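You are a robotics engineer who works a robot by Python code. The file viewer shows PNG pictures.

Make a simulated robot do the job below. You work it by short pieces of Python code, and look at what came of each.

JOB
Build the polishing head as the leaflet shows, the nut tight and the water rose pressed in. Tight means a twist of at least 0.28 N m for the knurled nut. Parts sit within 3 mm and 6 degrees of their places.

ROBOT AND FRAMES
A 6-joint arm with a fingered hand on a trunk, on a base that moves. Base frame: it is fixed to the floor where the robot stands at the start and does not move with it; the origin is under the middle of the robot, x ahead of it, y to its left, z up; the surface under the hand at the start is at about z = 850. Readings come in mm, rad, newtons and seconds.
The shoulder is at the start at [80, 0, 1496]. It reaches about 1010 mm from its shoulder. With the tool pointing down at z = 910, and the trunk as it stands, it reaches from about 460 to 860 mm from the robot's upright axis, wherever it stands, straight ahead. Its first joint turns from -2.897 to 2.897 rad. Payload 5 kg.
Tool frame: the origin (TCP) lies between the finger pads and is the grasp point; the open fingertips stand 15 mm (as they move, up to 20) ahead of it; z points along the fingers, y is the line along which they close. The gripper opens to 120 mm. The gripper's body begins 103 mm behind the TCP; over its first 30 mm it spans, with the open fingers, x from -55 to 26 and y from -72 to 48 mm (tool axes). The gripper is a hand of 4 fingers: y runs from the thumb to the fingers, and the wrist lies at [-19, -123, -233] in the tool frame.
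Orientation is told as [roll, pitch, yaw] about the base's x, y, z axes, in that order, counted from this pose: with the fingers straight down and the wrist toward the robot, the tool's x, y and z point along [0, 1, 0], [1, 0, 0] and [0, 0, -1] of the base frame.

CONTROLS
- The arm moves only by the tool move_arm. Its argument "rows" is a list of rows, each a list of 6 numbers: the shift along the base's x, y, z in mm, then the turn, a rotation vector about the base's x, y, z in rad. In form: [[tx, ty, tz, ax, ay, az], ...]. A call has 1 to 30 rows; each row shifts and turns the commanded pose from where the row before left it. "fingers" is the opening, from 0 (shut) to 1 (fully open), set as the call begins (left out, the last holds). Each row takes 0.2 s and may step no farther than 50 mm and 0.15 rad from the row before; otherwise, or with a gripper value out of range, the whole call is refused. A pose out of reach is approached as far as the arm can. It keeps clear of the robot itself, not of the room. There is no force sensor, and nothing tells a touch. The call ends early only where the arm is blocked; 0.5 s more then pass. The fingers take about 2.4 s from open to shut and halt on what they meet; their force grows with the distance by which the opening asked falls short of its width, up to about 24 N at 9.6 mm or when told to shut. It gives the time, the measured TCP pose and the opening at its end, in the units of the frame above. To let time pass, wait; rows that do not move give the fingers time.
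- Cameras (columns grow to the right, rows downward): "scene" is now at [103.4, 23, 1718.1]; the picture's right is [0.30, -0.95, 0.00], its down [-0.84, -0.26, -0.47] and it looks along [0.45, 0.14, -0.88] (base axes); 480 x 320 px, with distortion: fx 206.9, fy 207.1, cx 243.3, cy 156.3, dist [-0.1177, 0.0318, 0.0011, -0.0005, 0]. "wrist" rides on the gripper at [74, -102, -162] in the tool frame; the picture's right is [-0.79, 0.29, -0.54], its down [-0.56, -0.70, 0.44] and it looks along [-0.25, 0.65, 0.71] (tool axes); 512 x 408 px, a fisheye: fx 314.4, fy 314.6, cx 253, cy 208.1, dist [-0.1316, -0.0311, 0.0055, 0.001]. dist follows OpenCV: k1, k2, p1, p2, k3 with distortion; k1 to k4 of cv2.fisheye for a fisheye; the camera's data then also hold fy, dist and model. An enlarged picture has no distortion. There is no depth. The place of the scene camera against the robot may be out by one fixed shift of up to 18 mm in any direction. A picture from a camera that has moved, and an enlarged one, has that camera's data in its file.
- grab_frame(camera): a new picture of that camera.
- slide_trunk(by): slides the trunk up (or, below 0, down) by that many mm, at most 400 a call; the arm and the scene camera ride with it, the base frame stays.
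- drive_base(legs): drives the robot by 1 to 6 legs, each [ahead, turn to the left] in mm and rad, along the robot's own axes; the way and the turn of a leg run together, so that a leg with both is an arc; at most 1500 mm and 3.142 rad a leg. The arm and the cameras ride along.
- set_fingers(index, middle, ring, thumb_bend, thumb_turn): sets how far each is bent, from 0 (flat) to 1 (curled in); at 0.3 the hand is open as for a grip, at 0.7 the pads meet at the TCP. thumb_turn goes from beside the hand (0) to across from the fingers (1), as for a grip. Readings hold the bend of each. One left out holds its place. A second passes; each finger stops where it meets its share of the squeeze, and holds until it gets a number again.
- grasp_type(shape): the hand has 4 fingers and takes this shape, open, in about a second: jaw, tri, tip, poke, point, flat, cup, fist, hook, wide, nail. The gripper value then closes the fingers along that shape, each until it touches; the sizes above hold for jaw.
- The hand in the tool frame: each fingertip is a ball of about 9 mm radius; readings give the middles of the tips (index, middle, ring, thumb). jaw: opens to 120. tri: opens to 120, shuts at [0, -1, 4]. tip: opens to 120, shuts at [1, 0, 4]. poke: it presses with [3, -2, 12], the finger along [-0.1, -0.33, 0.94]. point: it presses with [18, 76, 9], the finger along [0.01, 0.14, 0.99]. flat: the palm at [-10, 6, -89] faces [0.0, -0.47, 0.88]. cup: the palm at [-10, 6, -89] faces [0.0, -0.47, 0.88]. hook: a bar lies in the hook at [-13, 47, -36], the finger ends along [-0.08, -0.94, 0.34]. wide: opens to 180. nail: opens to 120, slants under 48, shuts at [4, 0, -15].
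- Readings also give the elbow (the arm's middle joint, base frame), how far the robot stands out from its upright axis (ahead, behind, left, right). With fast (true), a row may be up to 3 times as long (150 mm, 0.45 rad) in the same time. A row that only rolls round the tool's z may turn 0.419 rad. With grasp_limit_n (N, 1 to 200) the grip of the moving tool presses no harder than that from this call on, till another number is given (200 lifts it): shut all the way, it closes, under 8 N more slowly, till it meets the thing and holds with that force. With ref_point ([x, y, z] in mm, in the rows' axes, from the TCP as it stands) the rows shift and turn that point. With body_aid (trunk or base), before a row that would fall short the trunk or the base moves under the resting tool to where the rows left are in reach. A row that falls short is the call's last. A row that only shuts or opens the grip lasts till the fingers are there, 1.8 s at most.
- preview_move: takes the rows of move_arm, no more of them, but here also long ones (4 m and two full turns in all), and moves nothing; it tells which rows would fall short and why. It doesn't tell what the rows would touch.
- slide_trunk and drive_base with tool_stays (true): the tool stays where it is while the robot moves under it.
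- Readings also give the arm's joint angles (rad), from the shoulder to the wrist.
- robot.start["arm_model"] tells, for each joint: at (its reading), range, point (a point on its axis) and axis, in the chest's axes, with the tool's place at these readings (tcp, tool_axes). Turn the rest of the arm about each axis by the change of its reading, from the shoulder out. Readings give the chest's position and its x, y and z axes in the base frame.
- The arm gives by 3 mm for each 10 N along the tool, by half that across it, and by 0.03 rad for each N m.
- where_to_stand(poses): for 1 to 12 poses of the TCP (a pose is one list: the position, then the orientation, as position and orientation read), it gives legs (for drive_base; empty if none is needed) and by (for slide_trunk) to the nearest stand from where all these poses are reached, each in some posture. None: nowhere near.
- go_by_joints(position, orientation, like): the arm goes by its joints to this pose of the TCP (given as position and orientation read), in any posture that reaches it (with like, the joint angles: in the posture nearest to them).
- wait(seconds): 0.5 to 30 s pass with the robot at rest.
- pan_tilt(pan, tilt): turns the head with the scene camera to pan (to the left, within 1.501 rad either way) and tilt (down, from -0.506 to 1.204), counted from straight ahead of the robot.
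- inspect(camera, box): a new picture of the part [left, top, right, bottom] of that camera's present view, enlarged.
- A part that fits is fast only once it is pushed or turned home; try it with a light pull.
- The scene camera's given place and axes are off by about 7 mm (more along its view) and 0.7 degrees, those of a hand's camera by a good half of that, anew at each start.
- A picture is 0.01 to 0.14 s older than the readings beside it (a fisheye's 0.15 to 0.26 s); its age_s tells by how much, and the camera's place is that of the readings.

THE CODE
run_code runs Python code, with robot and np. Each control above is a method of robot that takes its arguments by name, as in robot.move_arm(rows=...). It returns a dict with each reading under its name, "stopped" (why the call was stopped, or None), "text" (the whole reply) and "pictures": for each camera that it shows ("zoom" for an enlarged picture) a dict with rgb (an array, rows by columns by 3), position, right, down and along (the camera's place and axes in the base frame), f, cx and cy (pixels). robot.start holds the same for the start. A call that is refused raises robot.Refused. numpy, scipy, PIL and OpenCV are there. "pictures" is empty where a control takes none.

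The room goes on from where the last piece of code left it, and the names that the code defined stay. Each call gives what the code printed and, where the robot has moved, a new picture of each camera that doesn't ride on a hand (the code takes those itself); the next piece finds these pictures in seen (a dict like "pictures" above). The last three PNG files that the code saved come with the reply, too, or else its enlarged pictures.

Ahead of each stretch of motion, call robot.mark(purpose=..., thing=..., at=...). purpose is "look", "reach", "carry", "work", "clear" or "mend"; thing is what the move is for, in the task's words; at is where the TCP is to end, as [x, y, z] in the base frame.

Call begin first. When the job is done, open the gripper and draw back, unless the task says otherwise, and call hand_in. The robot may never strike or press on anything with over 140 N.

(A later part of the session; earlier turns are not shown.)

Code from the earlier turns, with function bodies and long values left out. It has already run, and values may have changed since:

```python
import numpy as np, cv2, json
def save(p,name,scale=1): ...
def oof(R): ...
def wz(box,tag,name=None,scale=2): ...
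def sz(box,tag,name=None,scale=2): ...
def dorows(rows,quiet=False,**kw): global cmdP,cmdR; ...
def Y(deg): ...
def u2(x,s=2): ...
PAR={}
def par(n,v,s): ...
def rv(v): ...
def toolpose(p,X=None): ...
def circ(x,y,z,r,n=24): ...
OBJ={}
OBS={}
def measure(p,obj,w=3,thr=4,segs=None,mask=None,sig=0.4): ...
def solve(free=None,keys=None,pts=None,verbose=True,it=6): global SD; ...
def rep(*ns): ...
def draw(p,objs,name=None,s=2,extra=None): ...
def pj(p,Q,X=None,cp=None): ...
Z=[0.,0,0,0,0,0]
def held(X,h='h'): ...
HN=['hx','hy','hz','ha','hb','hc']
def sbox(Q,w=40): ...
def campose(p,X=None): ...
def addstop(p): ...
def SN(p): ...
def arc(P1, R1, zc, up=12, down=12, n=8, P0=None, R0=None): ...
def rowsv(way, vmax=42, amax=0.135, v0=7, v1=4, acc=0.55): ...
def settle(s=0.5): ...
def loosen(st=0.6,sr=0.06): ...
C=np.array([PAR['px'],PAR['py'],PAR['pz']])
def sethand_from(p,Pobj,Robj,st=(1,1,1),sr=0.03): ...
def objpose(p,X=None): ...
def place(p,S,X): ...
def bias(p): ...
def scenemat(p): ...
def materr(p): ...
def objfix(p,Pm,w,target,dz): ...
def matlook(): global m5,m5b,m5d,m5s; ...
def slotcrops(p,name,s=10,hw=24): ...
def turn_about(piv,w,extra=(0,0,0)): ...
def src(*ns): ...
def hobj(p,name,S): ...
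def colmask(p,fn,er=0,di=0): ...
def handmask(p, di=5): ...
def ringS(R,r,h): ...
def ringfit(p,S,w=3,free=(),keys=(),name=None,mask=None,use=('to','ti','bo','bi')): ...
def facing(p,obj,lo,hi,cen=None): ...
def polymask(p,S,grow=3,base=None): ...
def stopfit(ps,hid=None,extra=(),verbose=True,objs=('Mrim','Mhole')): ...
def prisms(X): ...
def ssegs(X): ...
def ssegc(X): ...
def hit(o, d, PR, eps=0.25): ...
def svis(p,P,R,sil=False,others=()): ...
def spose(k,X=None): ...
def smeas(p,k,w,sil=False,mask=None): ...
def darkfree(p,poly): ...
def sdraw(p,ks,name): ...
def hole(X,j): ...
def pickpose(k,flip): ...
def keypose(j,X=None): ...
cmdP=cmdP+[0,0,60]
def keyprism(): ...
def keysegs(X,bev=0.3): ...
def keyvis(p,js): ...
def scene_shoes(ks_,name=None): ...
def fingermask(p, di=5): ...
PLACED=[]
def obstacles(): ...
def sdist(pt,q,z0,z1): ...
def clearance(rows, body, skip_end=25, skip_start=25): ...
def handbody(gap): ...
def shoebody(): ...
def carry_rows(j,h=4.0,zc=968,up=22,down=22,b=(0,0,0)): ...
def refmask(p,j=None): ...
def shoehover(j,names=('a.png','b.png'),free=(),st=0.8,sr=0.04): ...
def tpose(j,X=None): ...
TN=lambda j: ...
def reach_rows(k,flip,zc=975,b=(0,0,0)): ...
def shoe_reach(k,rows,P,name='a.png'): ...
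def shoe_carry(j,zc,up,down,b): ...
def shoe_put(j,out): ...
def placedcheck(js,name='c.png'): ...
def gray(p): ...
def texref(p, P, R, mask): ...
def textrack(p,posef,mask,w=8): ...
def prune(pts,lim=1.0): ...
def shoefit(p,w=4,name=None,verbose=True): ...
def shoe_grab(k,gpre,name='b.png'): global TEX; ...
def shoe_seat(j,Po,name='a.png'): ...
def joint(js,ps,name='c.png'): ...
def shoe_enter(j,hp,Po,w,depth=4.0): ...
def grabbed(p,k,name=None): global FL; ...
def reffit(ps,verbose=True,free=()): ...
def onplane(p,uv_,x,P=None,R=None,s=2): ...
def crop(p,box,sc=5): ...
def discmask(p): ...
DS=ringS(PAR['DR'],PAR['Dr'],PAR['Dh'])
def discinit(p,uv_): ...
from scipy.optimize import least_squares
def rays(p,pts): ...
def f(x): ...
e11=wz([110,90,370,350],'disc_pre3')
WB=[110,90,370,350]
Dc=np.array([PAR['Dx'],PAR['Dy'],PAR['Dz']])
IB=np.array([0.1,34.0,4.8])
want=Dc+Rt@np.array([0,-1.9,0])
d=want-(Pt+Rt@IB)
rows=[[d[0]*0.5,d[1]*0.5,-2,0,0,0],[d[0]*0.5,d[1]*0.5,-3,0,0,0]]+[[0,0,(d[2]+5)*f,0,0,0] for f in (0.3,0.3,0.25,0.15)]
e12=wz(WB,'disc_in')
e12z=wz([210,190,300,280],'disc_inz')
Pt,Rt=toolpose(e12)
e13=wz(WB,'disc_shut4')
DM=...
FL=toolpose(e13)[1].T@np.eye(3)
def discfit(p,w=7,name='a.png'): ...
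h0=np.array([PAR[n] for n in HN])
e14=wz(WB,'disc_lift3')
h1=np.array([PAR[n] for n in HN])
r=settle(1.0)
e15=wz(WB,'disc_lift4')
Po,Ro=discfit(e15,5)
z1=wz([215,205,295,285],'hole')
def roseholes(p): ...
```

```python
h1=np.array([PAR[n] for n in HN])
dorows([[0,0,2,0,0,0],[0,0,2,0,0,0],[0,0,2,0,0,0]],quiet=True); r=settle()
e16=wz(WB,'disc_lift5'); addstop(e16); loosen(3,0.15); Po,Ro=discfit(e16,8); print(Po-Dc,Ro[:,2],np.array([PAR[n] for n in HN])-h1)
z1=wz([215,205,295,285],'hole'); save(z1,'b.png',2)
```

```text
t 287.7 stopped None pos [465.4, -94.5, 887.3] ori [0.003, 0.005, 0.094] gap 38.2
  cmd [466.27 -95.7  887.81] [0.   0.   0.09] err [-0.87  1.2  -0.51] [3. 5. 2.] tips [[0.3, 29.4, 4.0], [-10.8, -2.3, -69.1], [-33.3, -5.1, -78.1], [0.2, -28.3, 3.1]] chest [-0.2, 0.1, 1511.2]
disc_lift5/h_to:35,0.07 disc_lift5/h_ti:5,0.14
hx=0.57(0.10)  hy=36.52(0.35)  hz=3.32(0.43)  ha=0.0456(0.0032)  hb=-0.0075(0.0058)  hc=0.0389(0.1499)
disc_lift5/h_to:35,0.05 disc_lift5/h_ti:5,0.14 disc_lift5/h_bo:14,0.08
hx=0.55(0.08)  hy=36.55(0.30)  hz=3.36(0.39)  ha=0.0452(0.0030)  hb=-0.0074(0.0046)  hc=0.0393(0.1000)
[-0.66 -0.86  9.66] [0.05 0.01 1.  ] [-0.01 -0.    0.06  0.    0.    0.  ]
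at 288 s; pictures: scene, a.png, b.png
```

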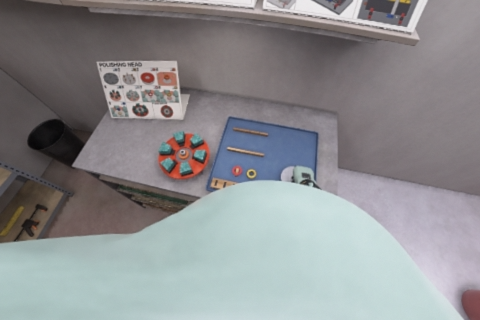

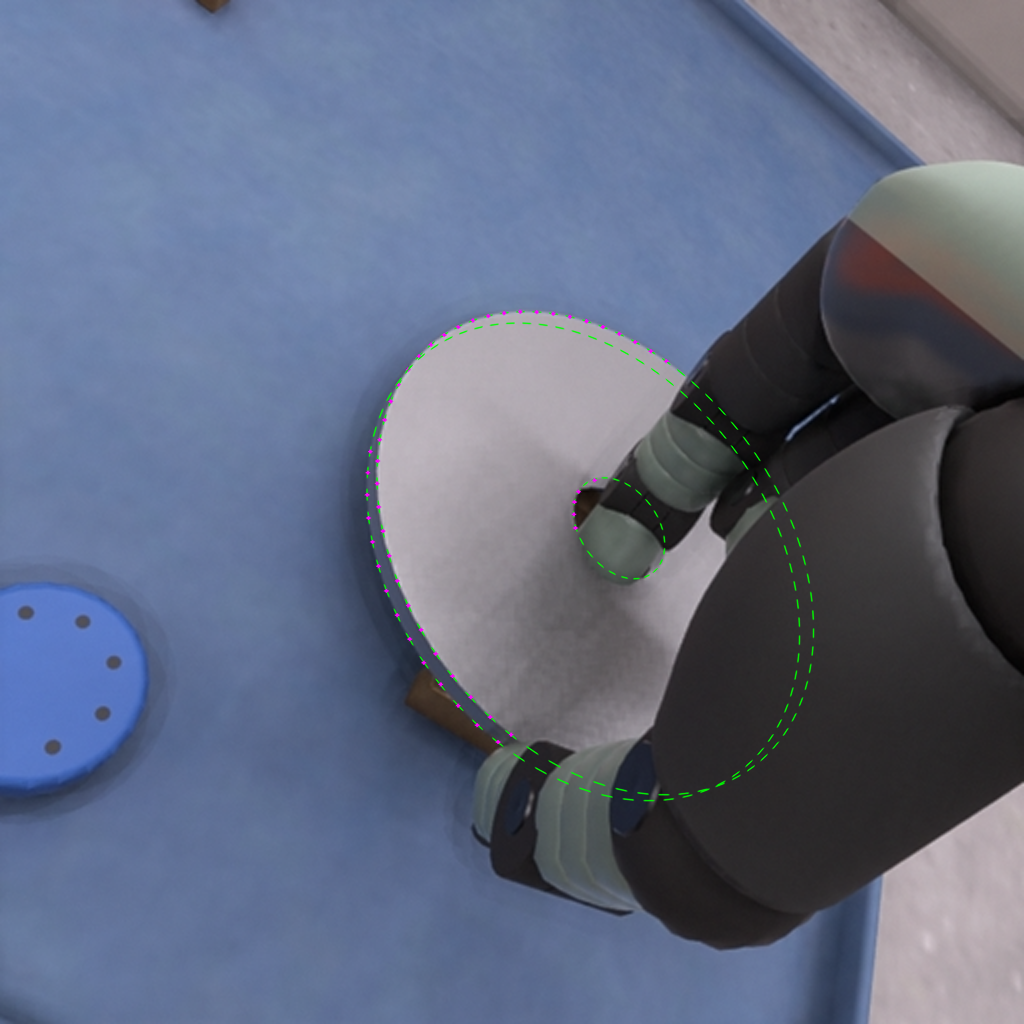

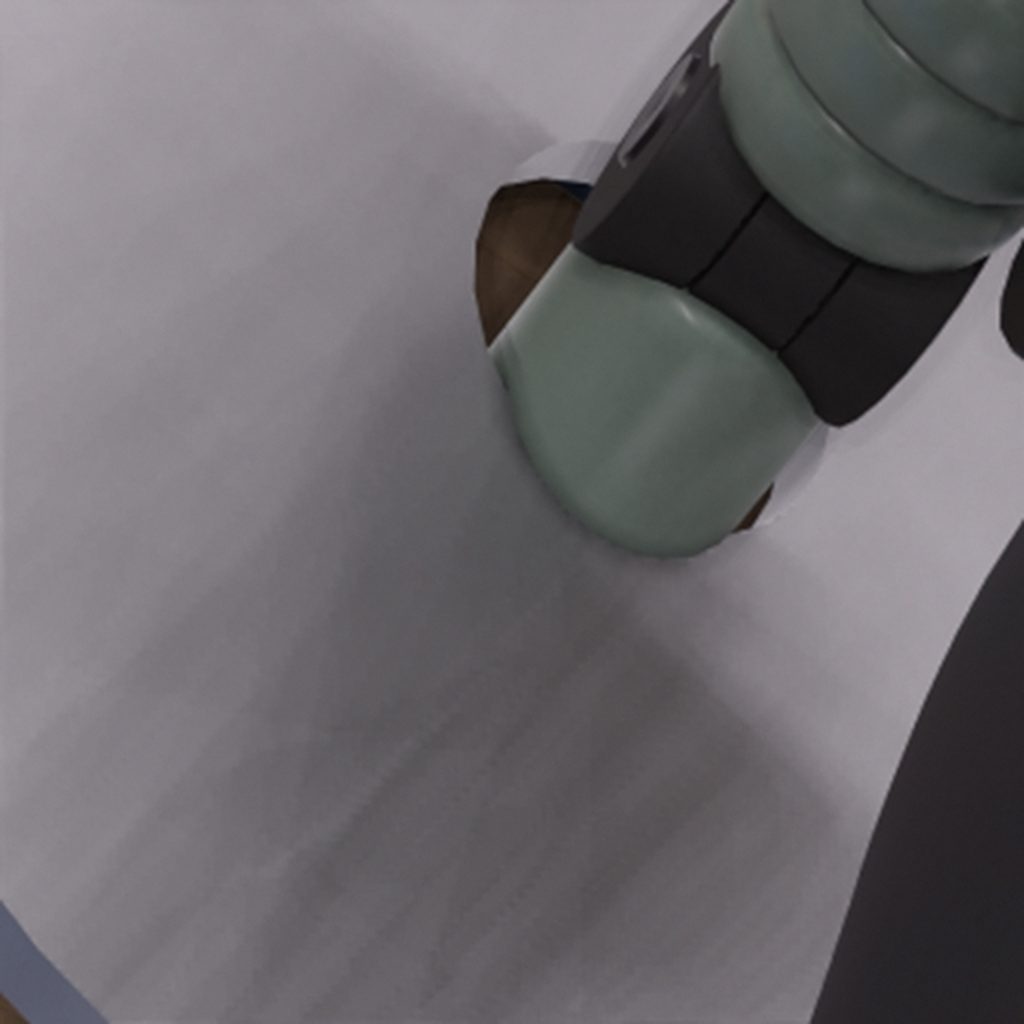

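```python
def toolfor_ring(Ptop,yaw):
    # tool pose that holds the ring level with its top centre at Ptop
    t,Rh=held(PAR); n=(Rh@FL)[:,2]; R0=Y(yaw); a=R0@n; w=np.cross(a,[0,0,1.]); R=rv(w/np.linalg.norm(w)*np.arcsin(np.linalg.norm(w)))@R0
    return np.array(Ptop)-R@t,R
Pt,Rt=toolfor_ring([C[0],C[1],934.5],5.25); print(Pt,oof(Rt))
rows=rowsv(arc(Pt+[-0.3,-0.8,0.7],Rt,957,up=14,down=6),vmax=28,v0=4,v1=3,acc=0.35)
t,Rh=held(PAR); W=np.concatenate([circ(0,0,-5,59,24)[:,0],circ(0,0,-5,30,12)[:,0]])@(Rh@FL).T+t
body=np.concatenate([np.c_[W,np.zeros(len(W))],[[0,33,4.5,9],[0,-32,3,10],[0,-40,-19,12]]])
print(len(rows),clearance(rows,body),robot.preview_move(rows=rows)['text'].split('\n')[0]); print(np.round(np.cumsum(np.array(rows)[:,:3],0)+cmdP))
```

```text
[423.06 422.2  936.16] [ 0.01 -0.05  0.09]
26 (np.float64(8.504789124412241), array([424., 410., 947.])) would fall short: row 9, 10, 11, 12, 13, 14, 15, 16, 17, 18, 19, 20, 21, 22, 23, 24, 25, 26 (row 9: the arm would meet the robot's body; short by 20.0 mm and 0.0 rad; another posture of the arm reaches the last pose; with body_aid the robot looks for a place from which the rows are in reach)
[[466. -96. 893.]
 [466. -96. 901.]
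 [466. -87. 910.]
 [464. -73. 924.]
 [462. -47. 931.]
 [460. -20. 939.]
 [458.   7. 943.]
 [455.  35. 947.]
 [453.  63. 950.]
 [451.  90. 952.]
 [448. 118. 954.]
 [446. 146. 956.]
 [444. 174. 957.]
 [441. 202. 958.]
 [439. 230. 958.]
 [437. 258. 959.]
 [434. 286. 958.]
 [432. 313. 957.]
 [430. 341. 957.]
 [427. 368. 954.]
 [426. 389. 952.]
 [424. 403. 950.]
 [424. 412. 946.]
 [423. 419. 944.]
 [423. 421. 940.]
 [423. 421. 937.]]
at 288 s; pictures: scene
```

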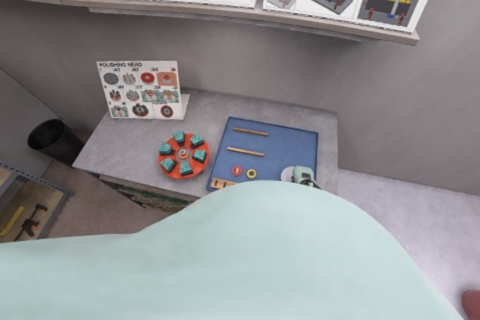

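```python
from scipy.interpolate import CubicSpline
def bow(way,dx,dz=0):
    # bend a path outward (+x), most at the part where y is about 60
    P0=cmdP; P1=way[-1][0]; out=[]
    for Q,R in way:
        f=np.clip((Q[1]-P0[1])/(P1[1]-P0[1]),0,1); s=np.sin(np.pi*f**0.75 if P1[1]>P0[1] else np.pi*(1-f)**0.75)
        out.append((Q+np.array([dx*s,0,dz*s]),R))
    return out
way=bow(arc(Pt+[-0.3,-0.8,0.7],Rt,957,up=14,down=9,n=16),38)
rows=rowsv(way,vmax=28,v0=4,v1=3,acc=0.35); t_=robot.preview_move(rows=rows)['text'].split('\n')[0]; cl=clearance(rows,body)
print(len(rows),cl,t_)
if t_.startswith('every') and cl[0]>7:
    dorows(rows,quiet=True); settle()
    e17=wz(WB,'disc_hover'); e17f=wz([60,40,420,400],'disc_hoverw'); addstop(e17); loosen(2,0.1); Po,Ro=discfit(e17,6); print(Po-[C[0],C[1],0],Ro[:,2])
    draw(e17f,['Mrim']+[OBJ['ts%d'%j](PAR)[svis(e17f,*tpose(j),others=[tpose(i) for i in PLACED if i!=j])] for j in range(6)],'b.png',2)
```

```text
27 (np.float64(11.721367965763452), array([426., 410., 951.])) every row is in reach
t 293.9 stopped None pos [423.7, 423.9, 935.3] ori [0.015, -0.042, 0.092] gap 37.3
  cmd [422.76 421.4  936.86] [ 0.01 -0.05  0.09] err [ 0.94  2.5  -1.56] [6. 5. 1.] tips [[1.1, 27.7, 4.7], [-10.8, -2.3, -69.1], [-33.3, -5.1, -78.1], [-0.3, -30.1, 2.4]] chest [-0.2, 0.8, 1511.2]
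disc_hover/h_to:33,0.08 disc_hover/h_ti:6,0.06
hx=0.66(0.27)  hy=35.82(0.55)  hz=4.39(0.68)  ha=0.0640(0.0033)  hb=-0.0187(0.0057)  hc=0.0434(0.0918)
disc_hover/h_to:34,0.10 disc_hover/h_ti:7,0.08 disc_hover/h_bo:13,0.11
hx=0.72(0.08)  hy=35.74(0.28)  hz=4.26(0.37)  ha=0.0646(0.0031)  hb=-0.0195(0.0051)  hc=0.0436(0.0999)
[ -0.3    1.75 933.19] [0.02 0.01 1.  ]
at 294 s; pictures: scene, a.png, b.png
```

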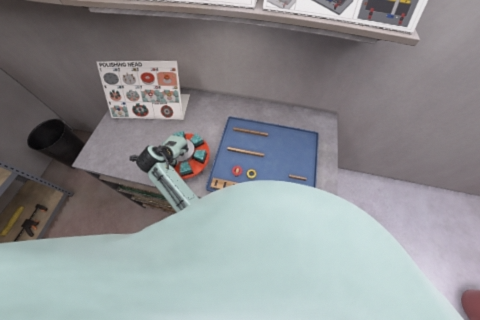

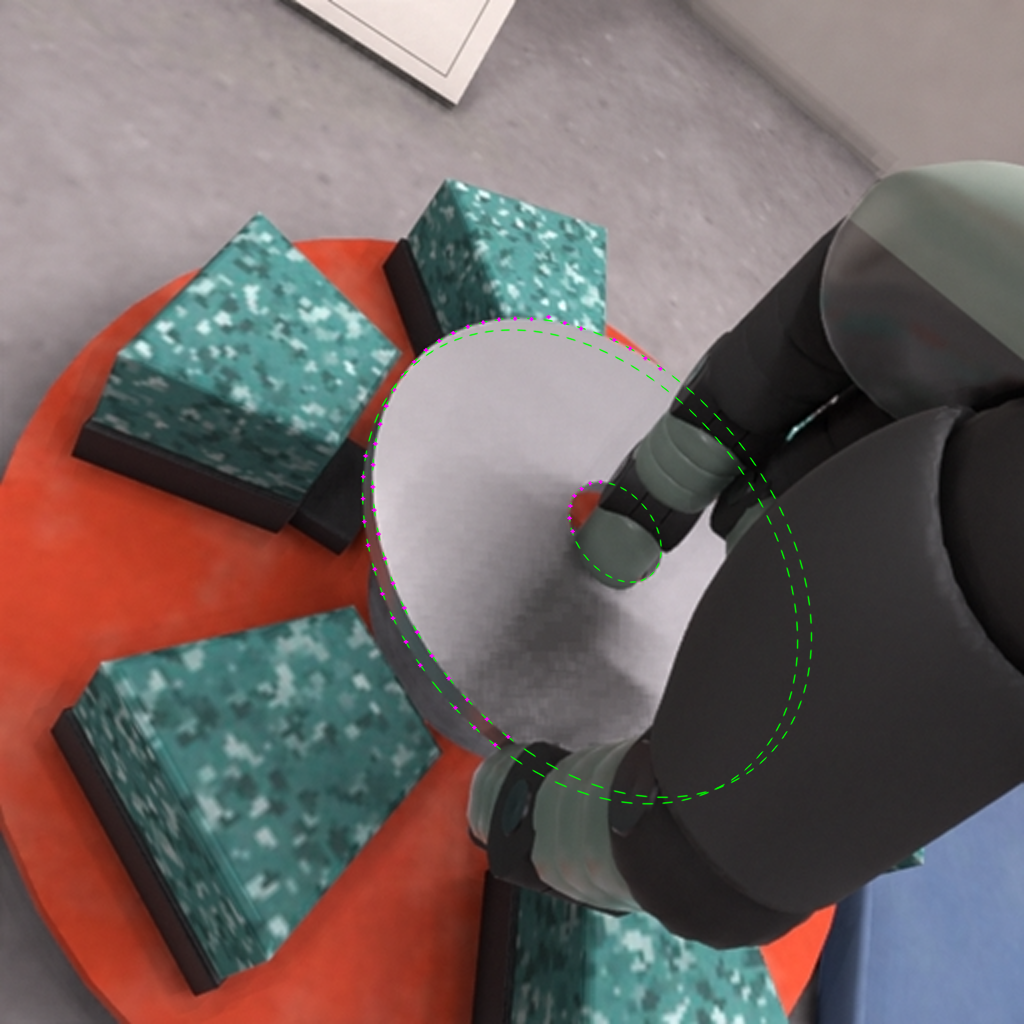

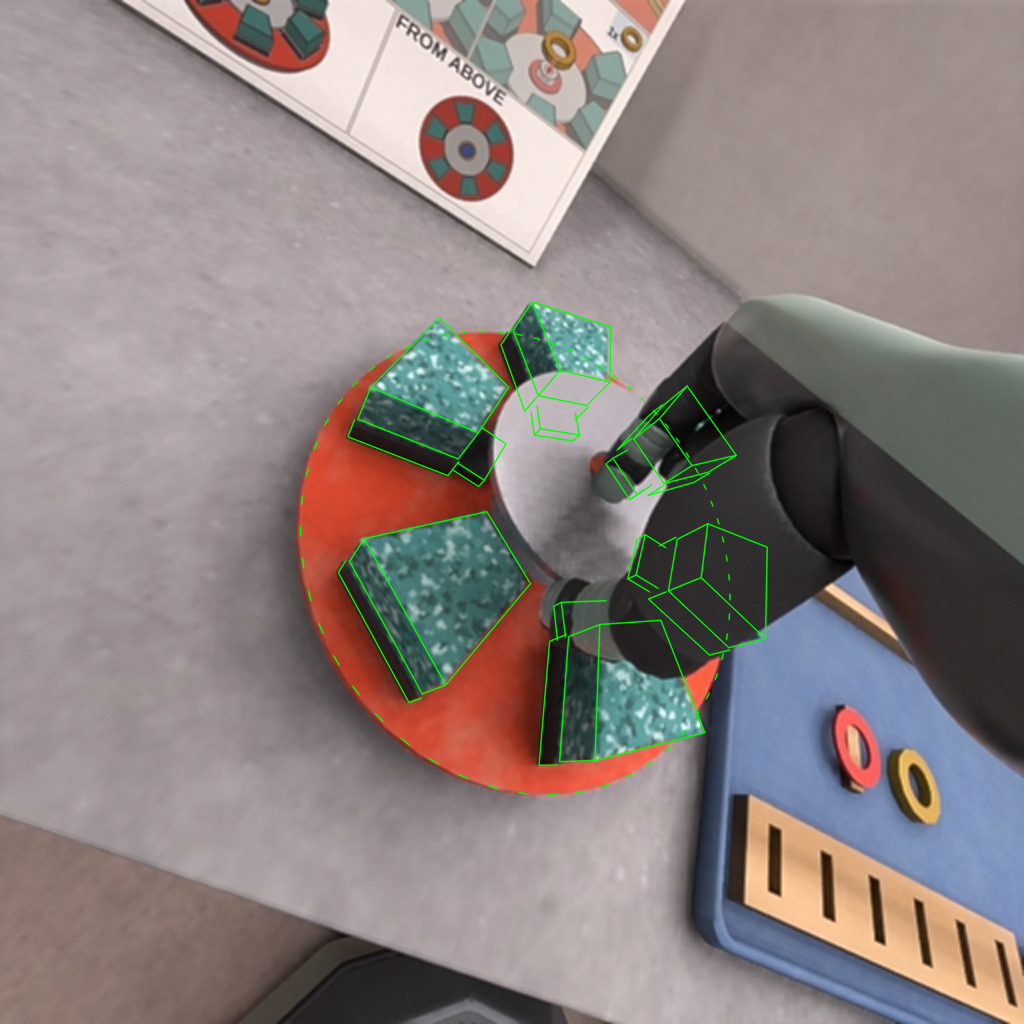

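```python
def toolpoly(p,pts): return polymask(p,np.array(pts,float)@toolpose(p)[1].T+toolpose(p)[0],0)
def wristhand(p):
    # the hand's region in any wrist zoom, from the outline drawn in the WB box
    poly=np.array([(445,880),(455,770),(520,735),(640,720),(670,620),(700,560),(670,560),(640,590),(590,590),(568,545),(595,490),(640,410),(700,330),(850,180),(1024,140),(1500,200),(1500,700),(1024,790),(750,960),(620,930),(490,895)],float)
    cp,Rc,k=campose(e17); d=np.c_[(u2(poly,2)-[e17['cx'],e17['cy']])/e17['f'],np.ones(len(poly))]@Rc.T; Pe,Re=toolpose(e17); L=(cp+d*150-Pe)@Re
    P,R=toolpose(p); m=np.ones(p['rgb'].shape[:2],np.uint8); cv2.fillPoly(m,[np.round(pj(p,L@R.T+P)).astype(np.int32)],0); return m>0
def platefit(ps,hid,hm,verbose=True,js=range(6)):
    for it,w in enumerate((4,2.5)):
        ks=[]
        for p in ps:
            m=hm(p)
            for S in hid: m=m&~polymask(p,S,4)
            ms=m.copy()
            for i in PLACED: ms&=~polymask(p,OBJ['ts%d'%i](PAR),3)
            measure(p,'Mrim',w=w,mask=ms,segs=facing(p,'Mrim',-1,-0.02)); measure(p,'Mrimb',w=w,mask=ms,segs=facing(p,'Mrimb',0.02,1)); ks+=[(p['i'],'Mrim'),(p['i'],'Mrimb')]
            for j in js:
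                measure(p,'ts%d'%j,w=min(w,3),segs=svis(p,*tpose(j),sil=True,others=[tpose(i) for i in PLACED if i!=j]),mask=m,sig=0.6); ks.append((p['i'],'ts%d'%j))
        solve(SN(ps[0]),ks,[],verbose=verbose and it==1)
    if verbose: rep(*SN(ps[0]))
    return ks
dall=np.concatenate([DS['to'],DS['bo']])
ks=platefit([e17,e17f],[place(e17,dall,PAR)],wristhand)
Po,Ro=objpose(e17); print('hole bottom - spindle',Po-5*Ro[:,2]-[C[0],C[1],913.6],Ro[:,2])
for k in ks: del OBS[k]
e17s=sz(sbox(C+[10,0,30],34),'disc_hover_s')
draw(e17s,[place(e17,DS['to'],PAR),'Mrim']+[OBJ['ts%d'%j](PAR)[svis(e17s,*tpose(j),sil=True)] for j in (0,3,4,5)],'b.png',2)
draw(e17,[place(e17,DS['to'],PAR),'Mrim']+[OBJ['ts%d'%j](PAR)[svis(e17,*tpose(j),sil=True)] for j in (0,1,2,3)],'a.png',2)
```

```text
disc_hover/Mrim:11,0.12 disc_hover/Mrimb:2,0.56 disc_hover/ts0:26,0.43 disc_hover/ts1:49,0.52 disc_hover/ts2:55,0.50 disc_hover/ts3:10,0.49 disc_hover/ts4:1,0.21 disc_hoverw/Mrim:13,0.07 disc_hoverw/Mrimb:14,0.71 disc_hoverw/ts0:11,0.30 disc_hoverw/ts1:22,0.14 disc_hoverw/ts2:31,0.30 disc_hoverw/ts3:16,0.23
s293.9x=-0.03(0.06)  s293.9y=-0.62(0.05)  s293.9z=1.09(0.09)  s293.9a=0.0037(0.0008)  s293.9b=-0.0026(0.0009)  s293.9c=-0.0021(0.0005)
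hole bottom - spindle [-0.41  1.04 15.79] [0.02 0.   1.  ]
at 294 s; pictures: b.png, a.png
```

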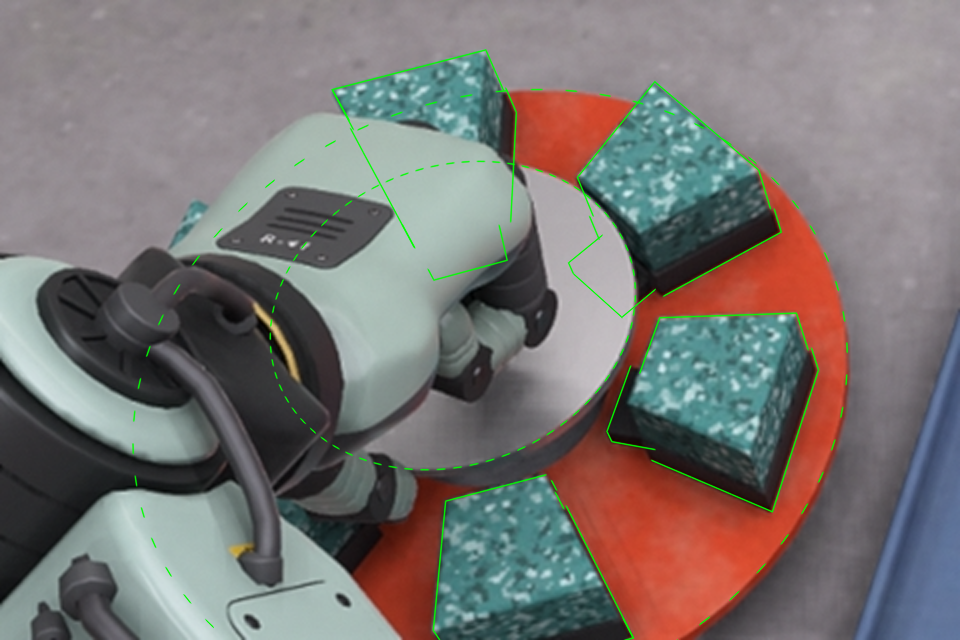

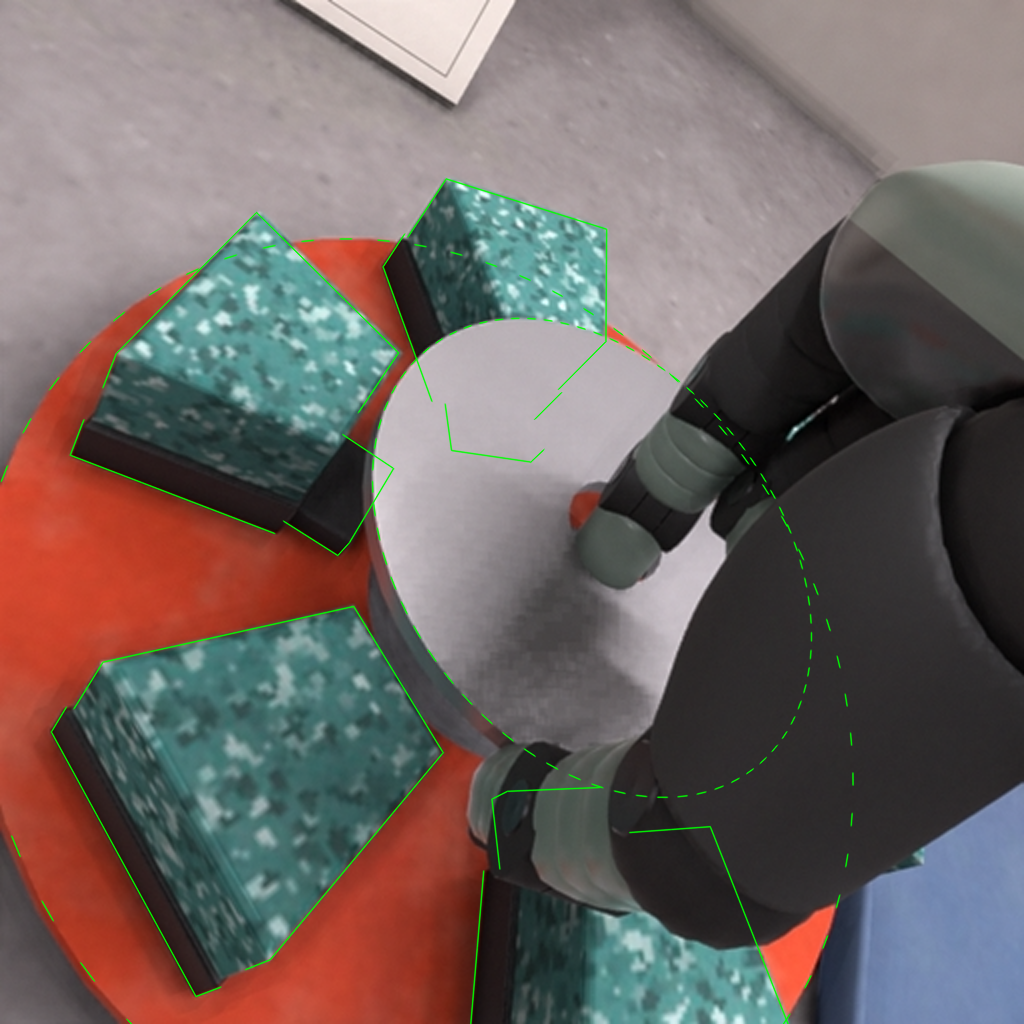

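```python
def disc_state(tag):
    p=wz(WB,tag); pf=wz([60,40,420,400],tag+'w'); addstop(p); loosen(1.5,0.06); discfit(p,5,name=None)
    ks=platefit([p,pf],[place(p,dall,PAR)],wristhand,verbose=False); rep(*SN(p))
    for k in ks: del OBS[k]
    Po,Ro=objpose(p); print('wrist only: hole bottom - spindle',Po-5*Ro[:,2]-[C[0],C[1],913.6],Ro[:,2])
    s=sz(sbox(C+[10,0,30],34),tag+'_s')
    hm=lambda q: darkfree(q,[(0,230),(170,220),(300,95),(450,110),(520,150),(545,220),(575,320),(500,420),(425,470),(425,530),(330,640),(0,640)])
    k2=platefit([s],[place(p,dall,PAR)],hm,verbose=False,js=(0,3,4,5))
    hobj(p,'h_to',DS['to'])
    for it in range(2):
        measure(s,'h_to',w=3,mask=hm(s),segs=facing(s,'h_to',-1,0.1)); measure(p,'h_to',w=2,mask=DM); measure(p,'h_ti',w=2,mask=DM); k3=[(s['i'],'h_to'),(p['i'],'h_to'),(p['i'],'h_ti')]
        solve(HN,k3,[],verbose=it==1)
    Po,Ro=objpose(p); e=Po-5*Ro[:,2]-[C[0],C[1],913.6]; print('both: hole bottom - spindle',e,Ro[:,2]); rep(*HN)
    draw(s,['h_to','Mrim']+[OBJ['ts%d'%j](PAR)[svis(s,*tpose(j),sil=True)] for j in (0,3,4,5)],'b.png',2)
    draw(p,['h_to','h_ti','Mrim']+[OBJ['ts%d'%j](PAR)[svis(p,*tpose(j),sil=True)] for j in (0,1,2,3)],'a.png',2)
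    for k in k2+k3: del OBS[k]
    return e
dorows([[0.2,-0.5,-1.5,0,0,0],[0.2,-0.4,-2.5,0,0,0],[0,0,-2.8,0,0,0],[0,0,-2.4,0,0,0],[0,0,-1.4,0,0,0]],quiet=True); settle()
e=disc_state('disc_low')
```

```text
t 295.7 stopped None pos [423.5, 422.6, 927.7] ori [0.016, -0.048, 0.092] gap 37.3
  cmd [423.16 420.5  926.26] [ 0.01 -0.05  0.09] err [0.34 2.1  1.44] [ 8. -1.  1.] tips [[0.4, 27.6, 4.9], [-10.8, -2.3, -69.1], [-33.3, -5.1, -78.1], [-0.3, -30.1, 2.4]] chest [-0.5, 0.5, 1511.2]
disc_low/h_to:35,0.07 disc_low/h_ti:6,0.05
hx=0.57(0.09)  hy=35.95(0.32)  hz=4.63(0.40)  ha=0.0605(0.0030)  hb=-0.0196(0.0048)  hc=0.0435(0.0600)
disc_low/h_to:35,0.07 disc_low/h_ti:6,0.03 disc_low/h_bo:13,0.17
hx=0.56(0.08)  hy=36.00(0.29)  hz=4.70(0.38)  ha=0.0596(0.0031)  hb=-0.0198(0.0051)  hc=0.0432(0.0999)
s295.7x=0.06(0.05)  s295.7y=-0.40(0.04)  s295.7z=0.01(0.08)  s295.7a=0.0023(0.0008)  s295.7b=-0.0021(0.0008)  s295.7c=-0.0022(0.0005)
wrist only: hole bottom - spindle [-0.03 -0.04  6.23] [0.01 0.   1.  ]
disc_low_s/h_to:11,0.05 disc_low/h_to:35,0.06 disc_low/h_ti:6,0.19
both: hole bottom - spindle [ 0.03 -0.14  6.2 ] [0.01 0.   1.  ]
hx=0.46(0.07)  hy=36.05(0.14)  hz=4.72(0.25)  ha=0.0611(0.0031)  hb=-0.0196(0.0045)  hc=0.0259(0.0261)
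at 296 s; pictures: scene, b.png, a.png
```

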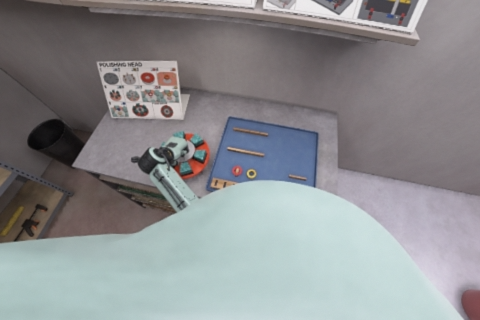

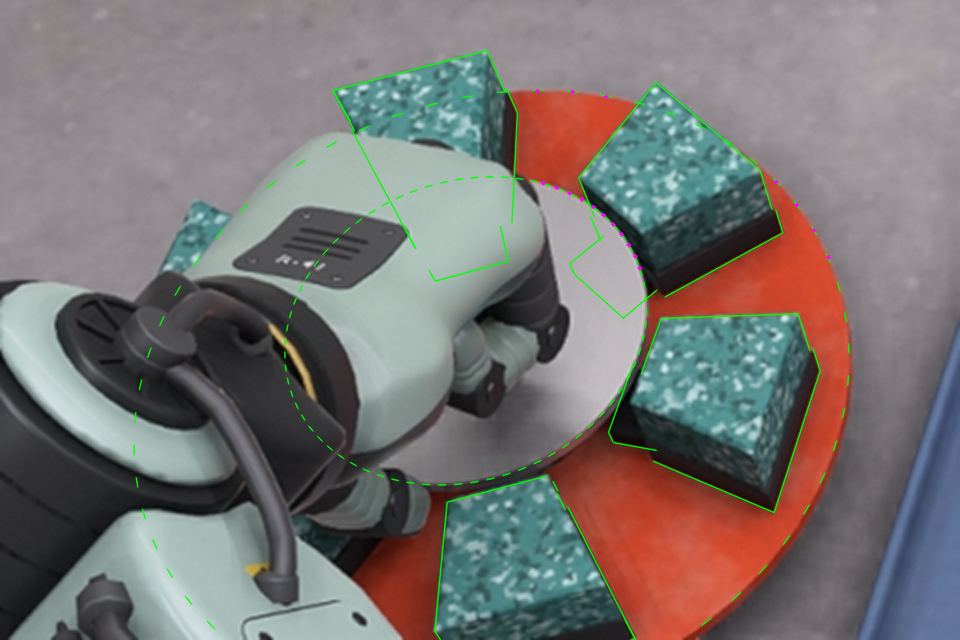

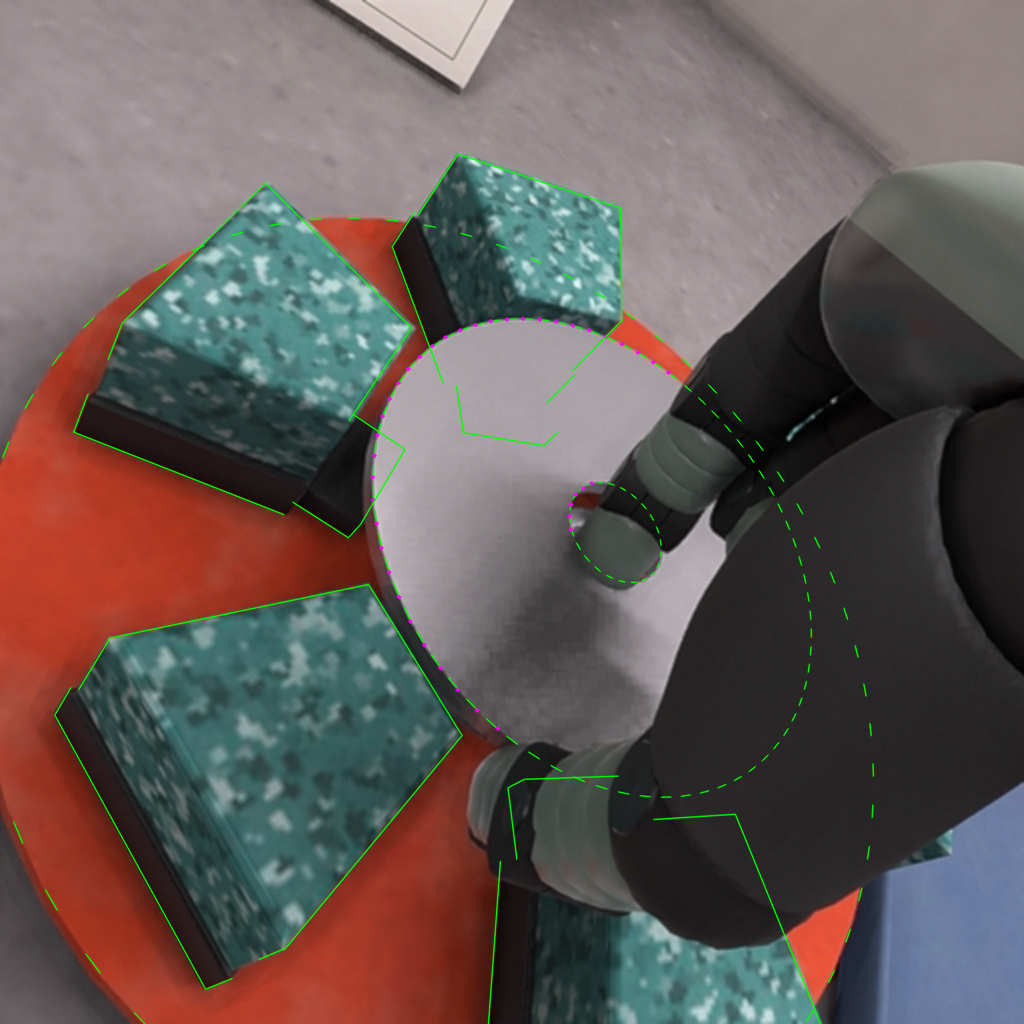

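```python
dorows([[-0.2,0,-2.2,0,0,0]],quiet=True); settle()
e=disc_state('disc_low2')
```

```text
t 296.6 stopped None pos [423.2, 422.6, 927.6] ori [0.015, -0.05, 0.09] gap 37.4
  cmd [422.96 420.5  924.06] [ 0.01 -0.05  0.09] err [0.24 2.1  3.54] [ 7. -3. -1.] tips [[-0.8, 29.7, 4.8], [-10.8, -2.3, -69.1], [-33.3, -5.1, -78.1], [-0.3, -30.1, 2.4]] chest [-0.5, 0.4, 1511.2]
disc_low2/h_to:35,0.07 disc_low2/h_ti:5,0.10
hx=0.55(0.09)  hy=36.01(0.33)  hz=4.56(0.44)  ha=0.0631(0.0031)  hb=-0.0208(0.0049)  hc=0.0261(0.0600)
disc_low2/h_to:35,0.08 disc_low2/h_ti:5,0.07 disc_low2/h_bo:12,0.18
hx=0.55(0.08)  hy=35.95(0.31)  hz=4.55(0.43)  ha=0.0627(0.0031)  hb=-0.0198(0.0053)  hc=0.0261(0.0999)
s296.6x=0.41(0.05)  s296.6y=0.05(0.04)  s296.6z=0.20(0.08)  s296.6a=0.0038(0.0008)  s296.6b=-0.0034(0.0008)  s296.6c=-0.0014(0.0005)
wrist only: hole bottom - spindle [-0.38 -0.04  6.33] [0.01 0.   1.  ]
disc_low2_s/h_to:11,0.05 disc_low2/h_to:35,0.06 disc_low2/h_ti:6,0.12
both: hole bottom - spindle [-0.17 -0.17  6.15] [0.01 0.   1.  ]
hx=0.40(0.07)  hy=36.15(0.14)  hz=4.73(0.25)  ha=0.0638(0.0031)  hb=-0.0198(0.0045)  hc=0.0130(0.0238)
at 297 s; pictures: scene, b.png, a.png
```

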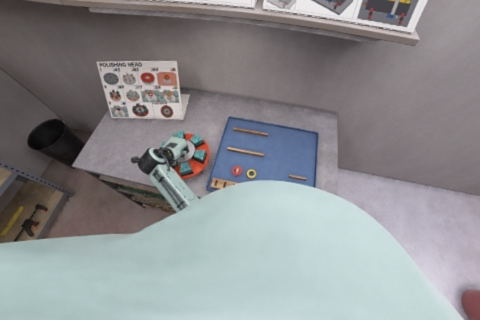

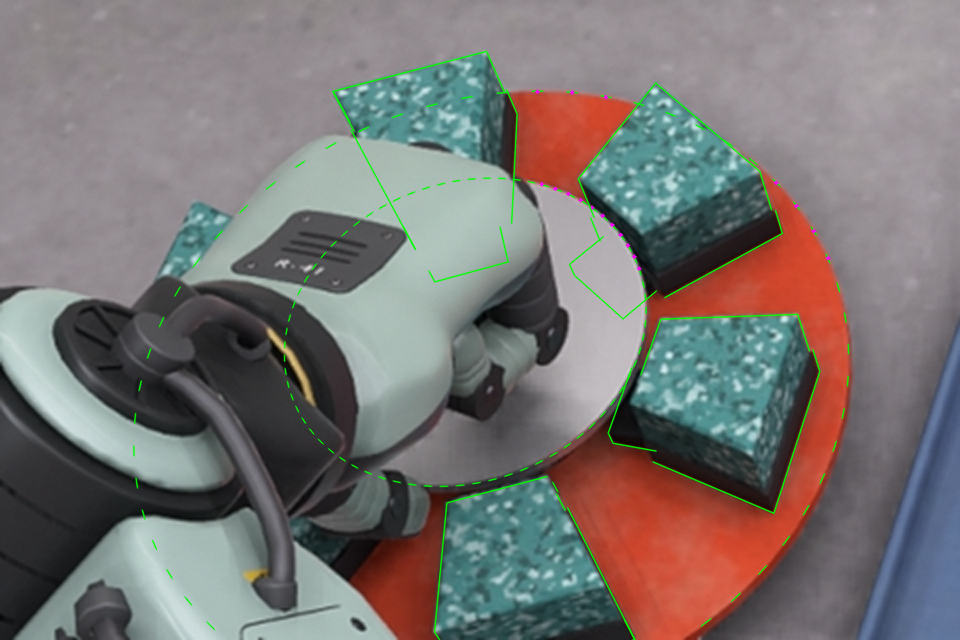

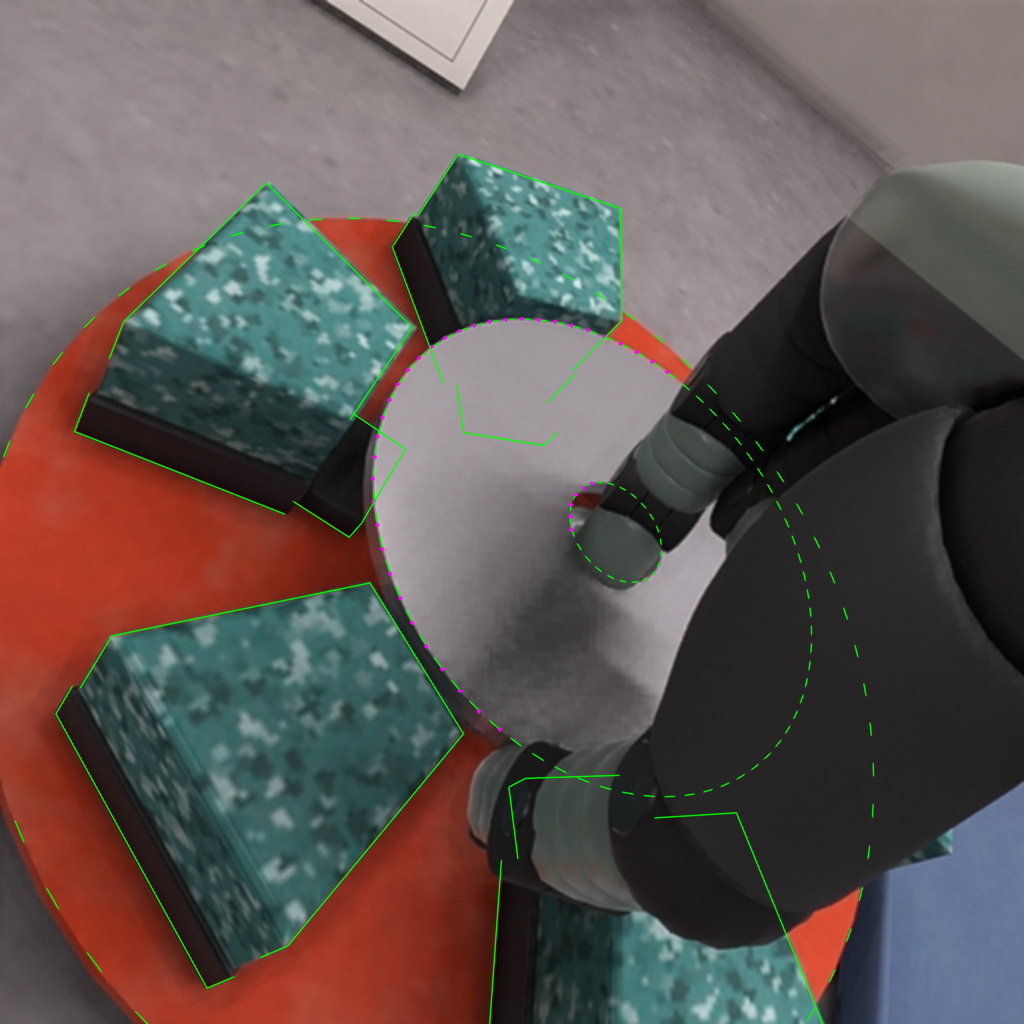

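```python
dorows([[0,0,1.6,0,0,0],[0,0,1.6,0,0,0]],quiet=True)
robot.mark(purpose='clear',thing='clamp disc',at=[423.0,421.0,960.0])
dorows([Z,Z],fingers=0.43,quiet=True); settle()
e20=wz(WB,'disc_rel'); e20s=sz(sbox(C+[10,0,30],34),'disc_rel_s')
seat=[circ(C[0],C[1],898.0,59,72),circ(C[0],C[1],898.0,12.6,24)]
draw(e20,seat,'a.png',2); draw(e20s,seat,'b.png',2)
```

```text
t 299.4 stopped None pos [422.3, 421.7, 927.5] ori [0.015, -0.044, 0.093] gap 49.9
  cmd [422.96 420.5  927.26] [ 0.01 -0.05  0.09] err [-0.66  1.2   0.24] [6. 3. 2.] tips [[-0.6, 35.1, 5.2], [-11.0, -5.1, -56.0], [-32.8, -7.9, -66.2], [0.7, -36.6, 4.0]] chest [0.8, -1.0, 1511.9]
at 299 s; pictures: scene, a.png, b.png
```

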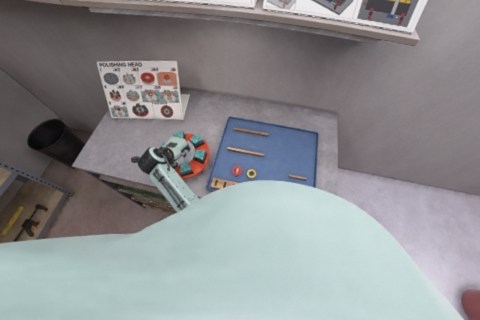

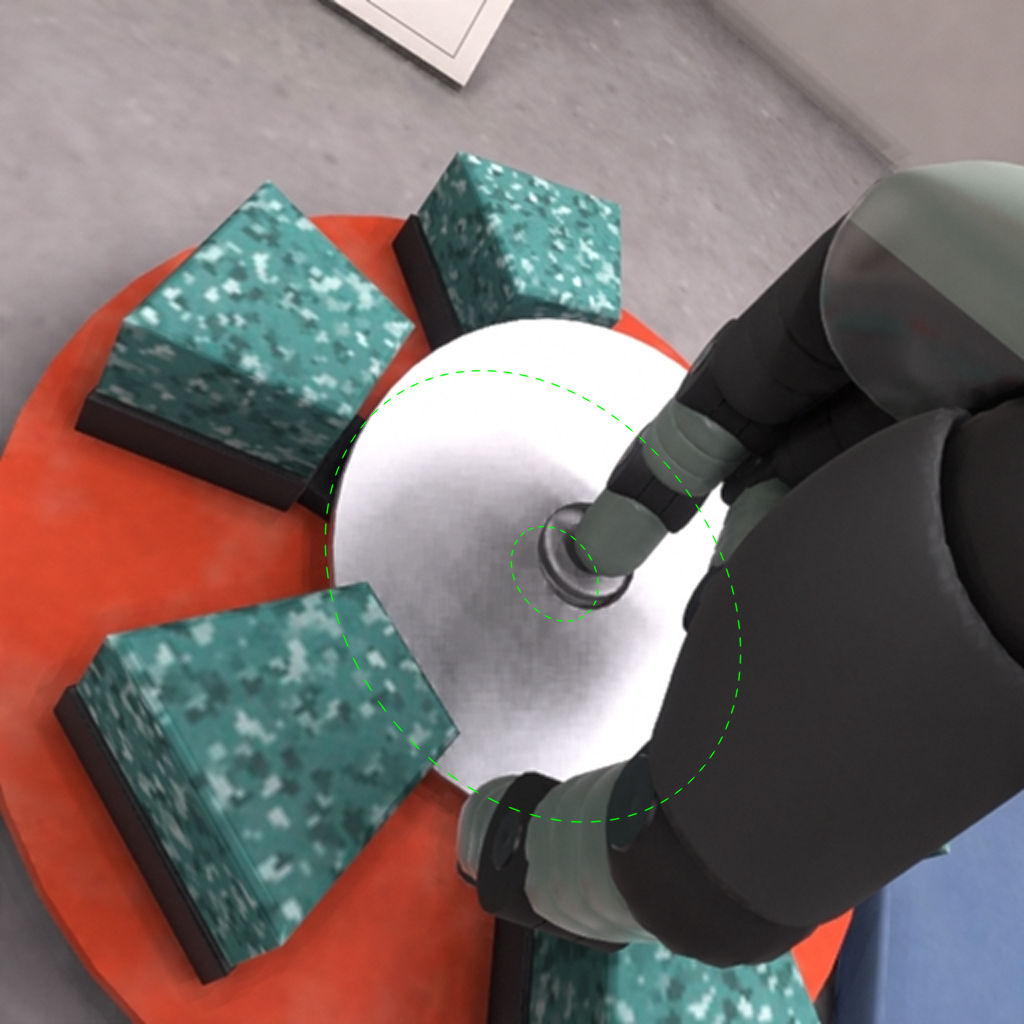

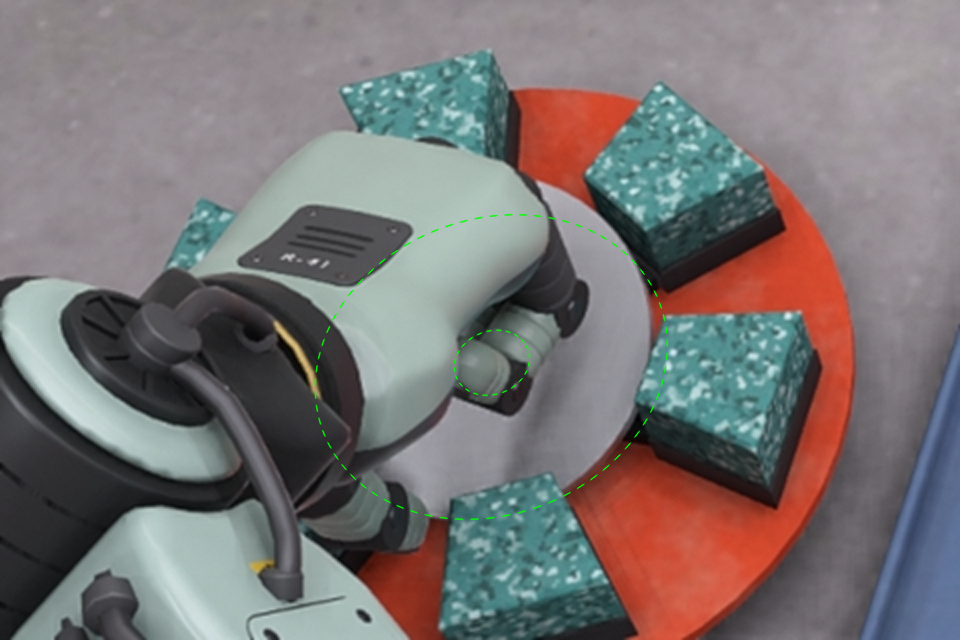

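```python
e20f=wz([60,40,420,400],'disc_relw'); e20z=wz([215,205,295,285],'disc_relz')
outer=[(540,319),(460,335),(390,385),(345,470),(334,560),(445,778),(620,333),(680,368)]
inner=[(580,503),(545,520),(540,560),(570,600),(600,608),(632,580)]
cp,ro=rays(e20,outer); _,ri=rays(e20,inner)
s=least_squares(f,np.r_[C[0],C[1],912,0,-0.2]); print(s.x,np.round(s.fun,1))
for n,v,sg in zip(('Ex','Ey','Ez','Ea','Eb'),s.x,(1,1,2,0.05,0.05)): par(n,v,sg)
EN=['Ex','Ey','Ez','Ea','Eb']
epose=lambda X:(np.array([X['Ex'],X['Ey'],X['Ez']]),rv([X['Ea'],X['Eb'],0]))
for n in ('to','ti','bo'): OBJ['E'+n]=lambda X,n=n: DS[n]@epose(X)[1].T+epose(X)[0]
def shoesfree(p):
    m=np.ones(p['rgb'].shape[:2],bool); cp=campose(p)[0]
    for i in PLACED:
        if (tpose(i)[0]-C)[:2]@(cp-C)[:2]>0: m&=~polymask(p,OBJ['ts%d'%i](PAR),4)
    return m
ks=platefit([e20,e20f],[OBJ['Eto'](PAR)],wristhand,verbose=False)
for k in ks: del OBS[k]
for w in (4,2):
    measure(e20,'Eto',w=w,mask=wristhand(e20)&shoesfree(e20)); measure(e20,'Eti',w=w,mask=wristhand(e20)); solve(EN,[(e20['i'],'Eto'),(e20['i'],'Eti')],[],verbose=w<3)
rep(*EN); print(epose(PAR)[1][:,2])
draw(e20,['Eto','Eti','spo'],'a.png',2); draw(e20z,['Eti','spo'],'b.png',2); draw(e20s,['Eto'],'c.png',2)
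```

```text
[454.84 426.57 916.42   0.02  -0.26] [-0.2 -0.   0.2 -0.2 -0.1  0.3  0.2 -0.1 -0.5  0.4 -0.  -0.5  0.1 -0. ]
disc_rel/Eto:16,0.10 disc_rel/Eti:13,0.18
Ex=456.86(0.28)  Ey=426.12(0.09)  Ez=914.93(0.39)  Ea=0.0289(0.0084)  Eb=-0.2929(0.0051)
[-0.29 -0.03  0.96]
at 299 s; pictures: a.png, b.png, c.png
```

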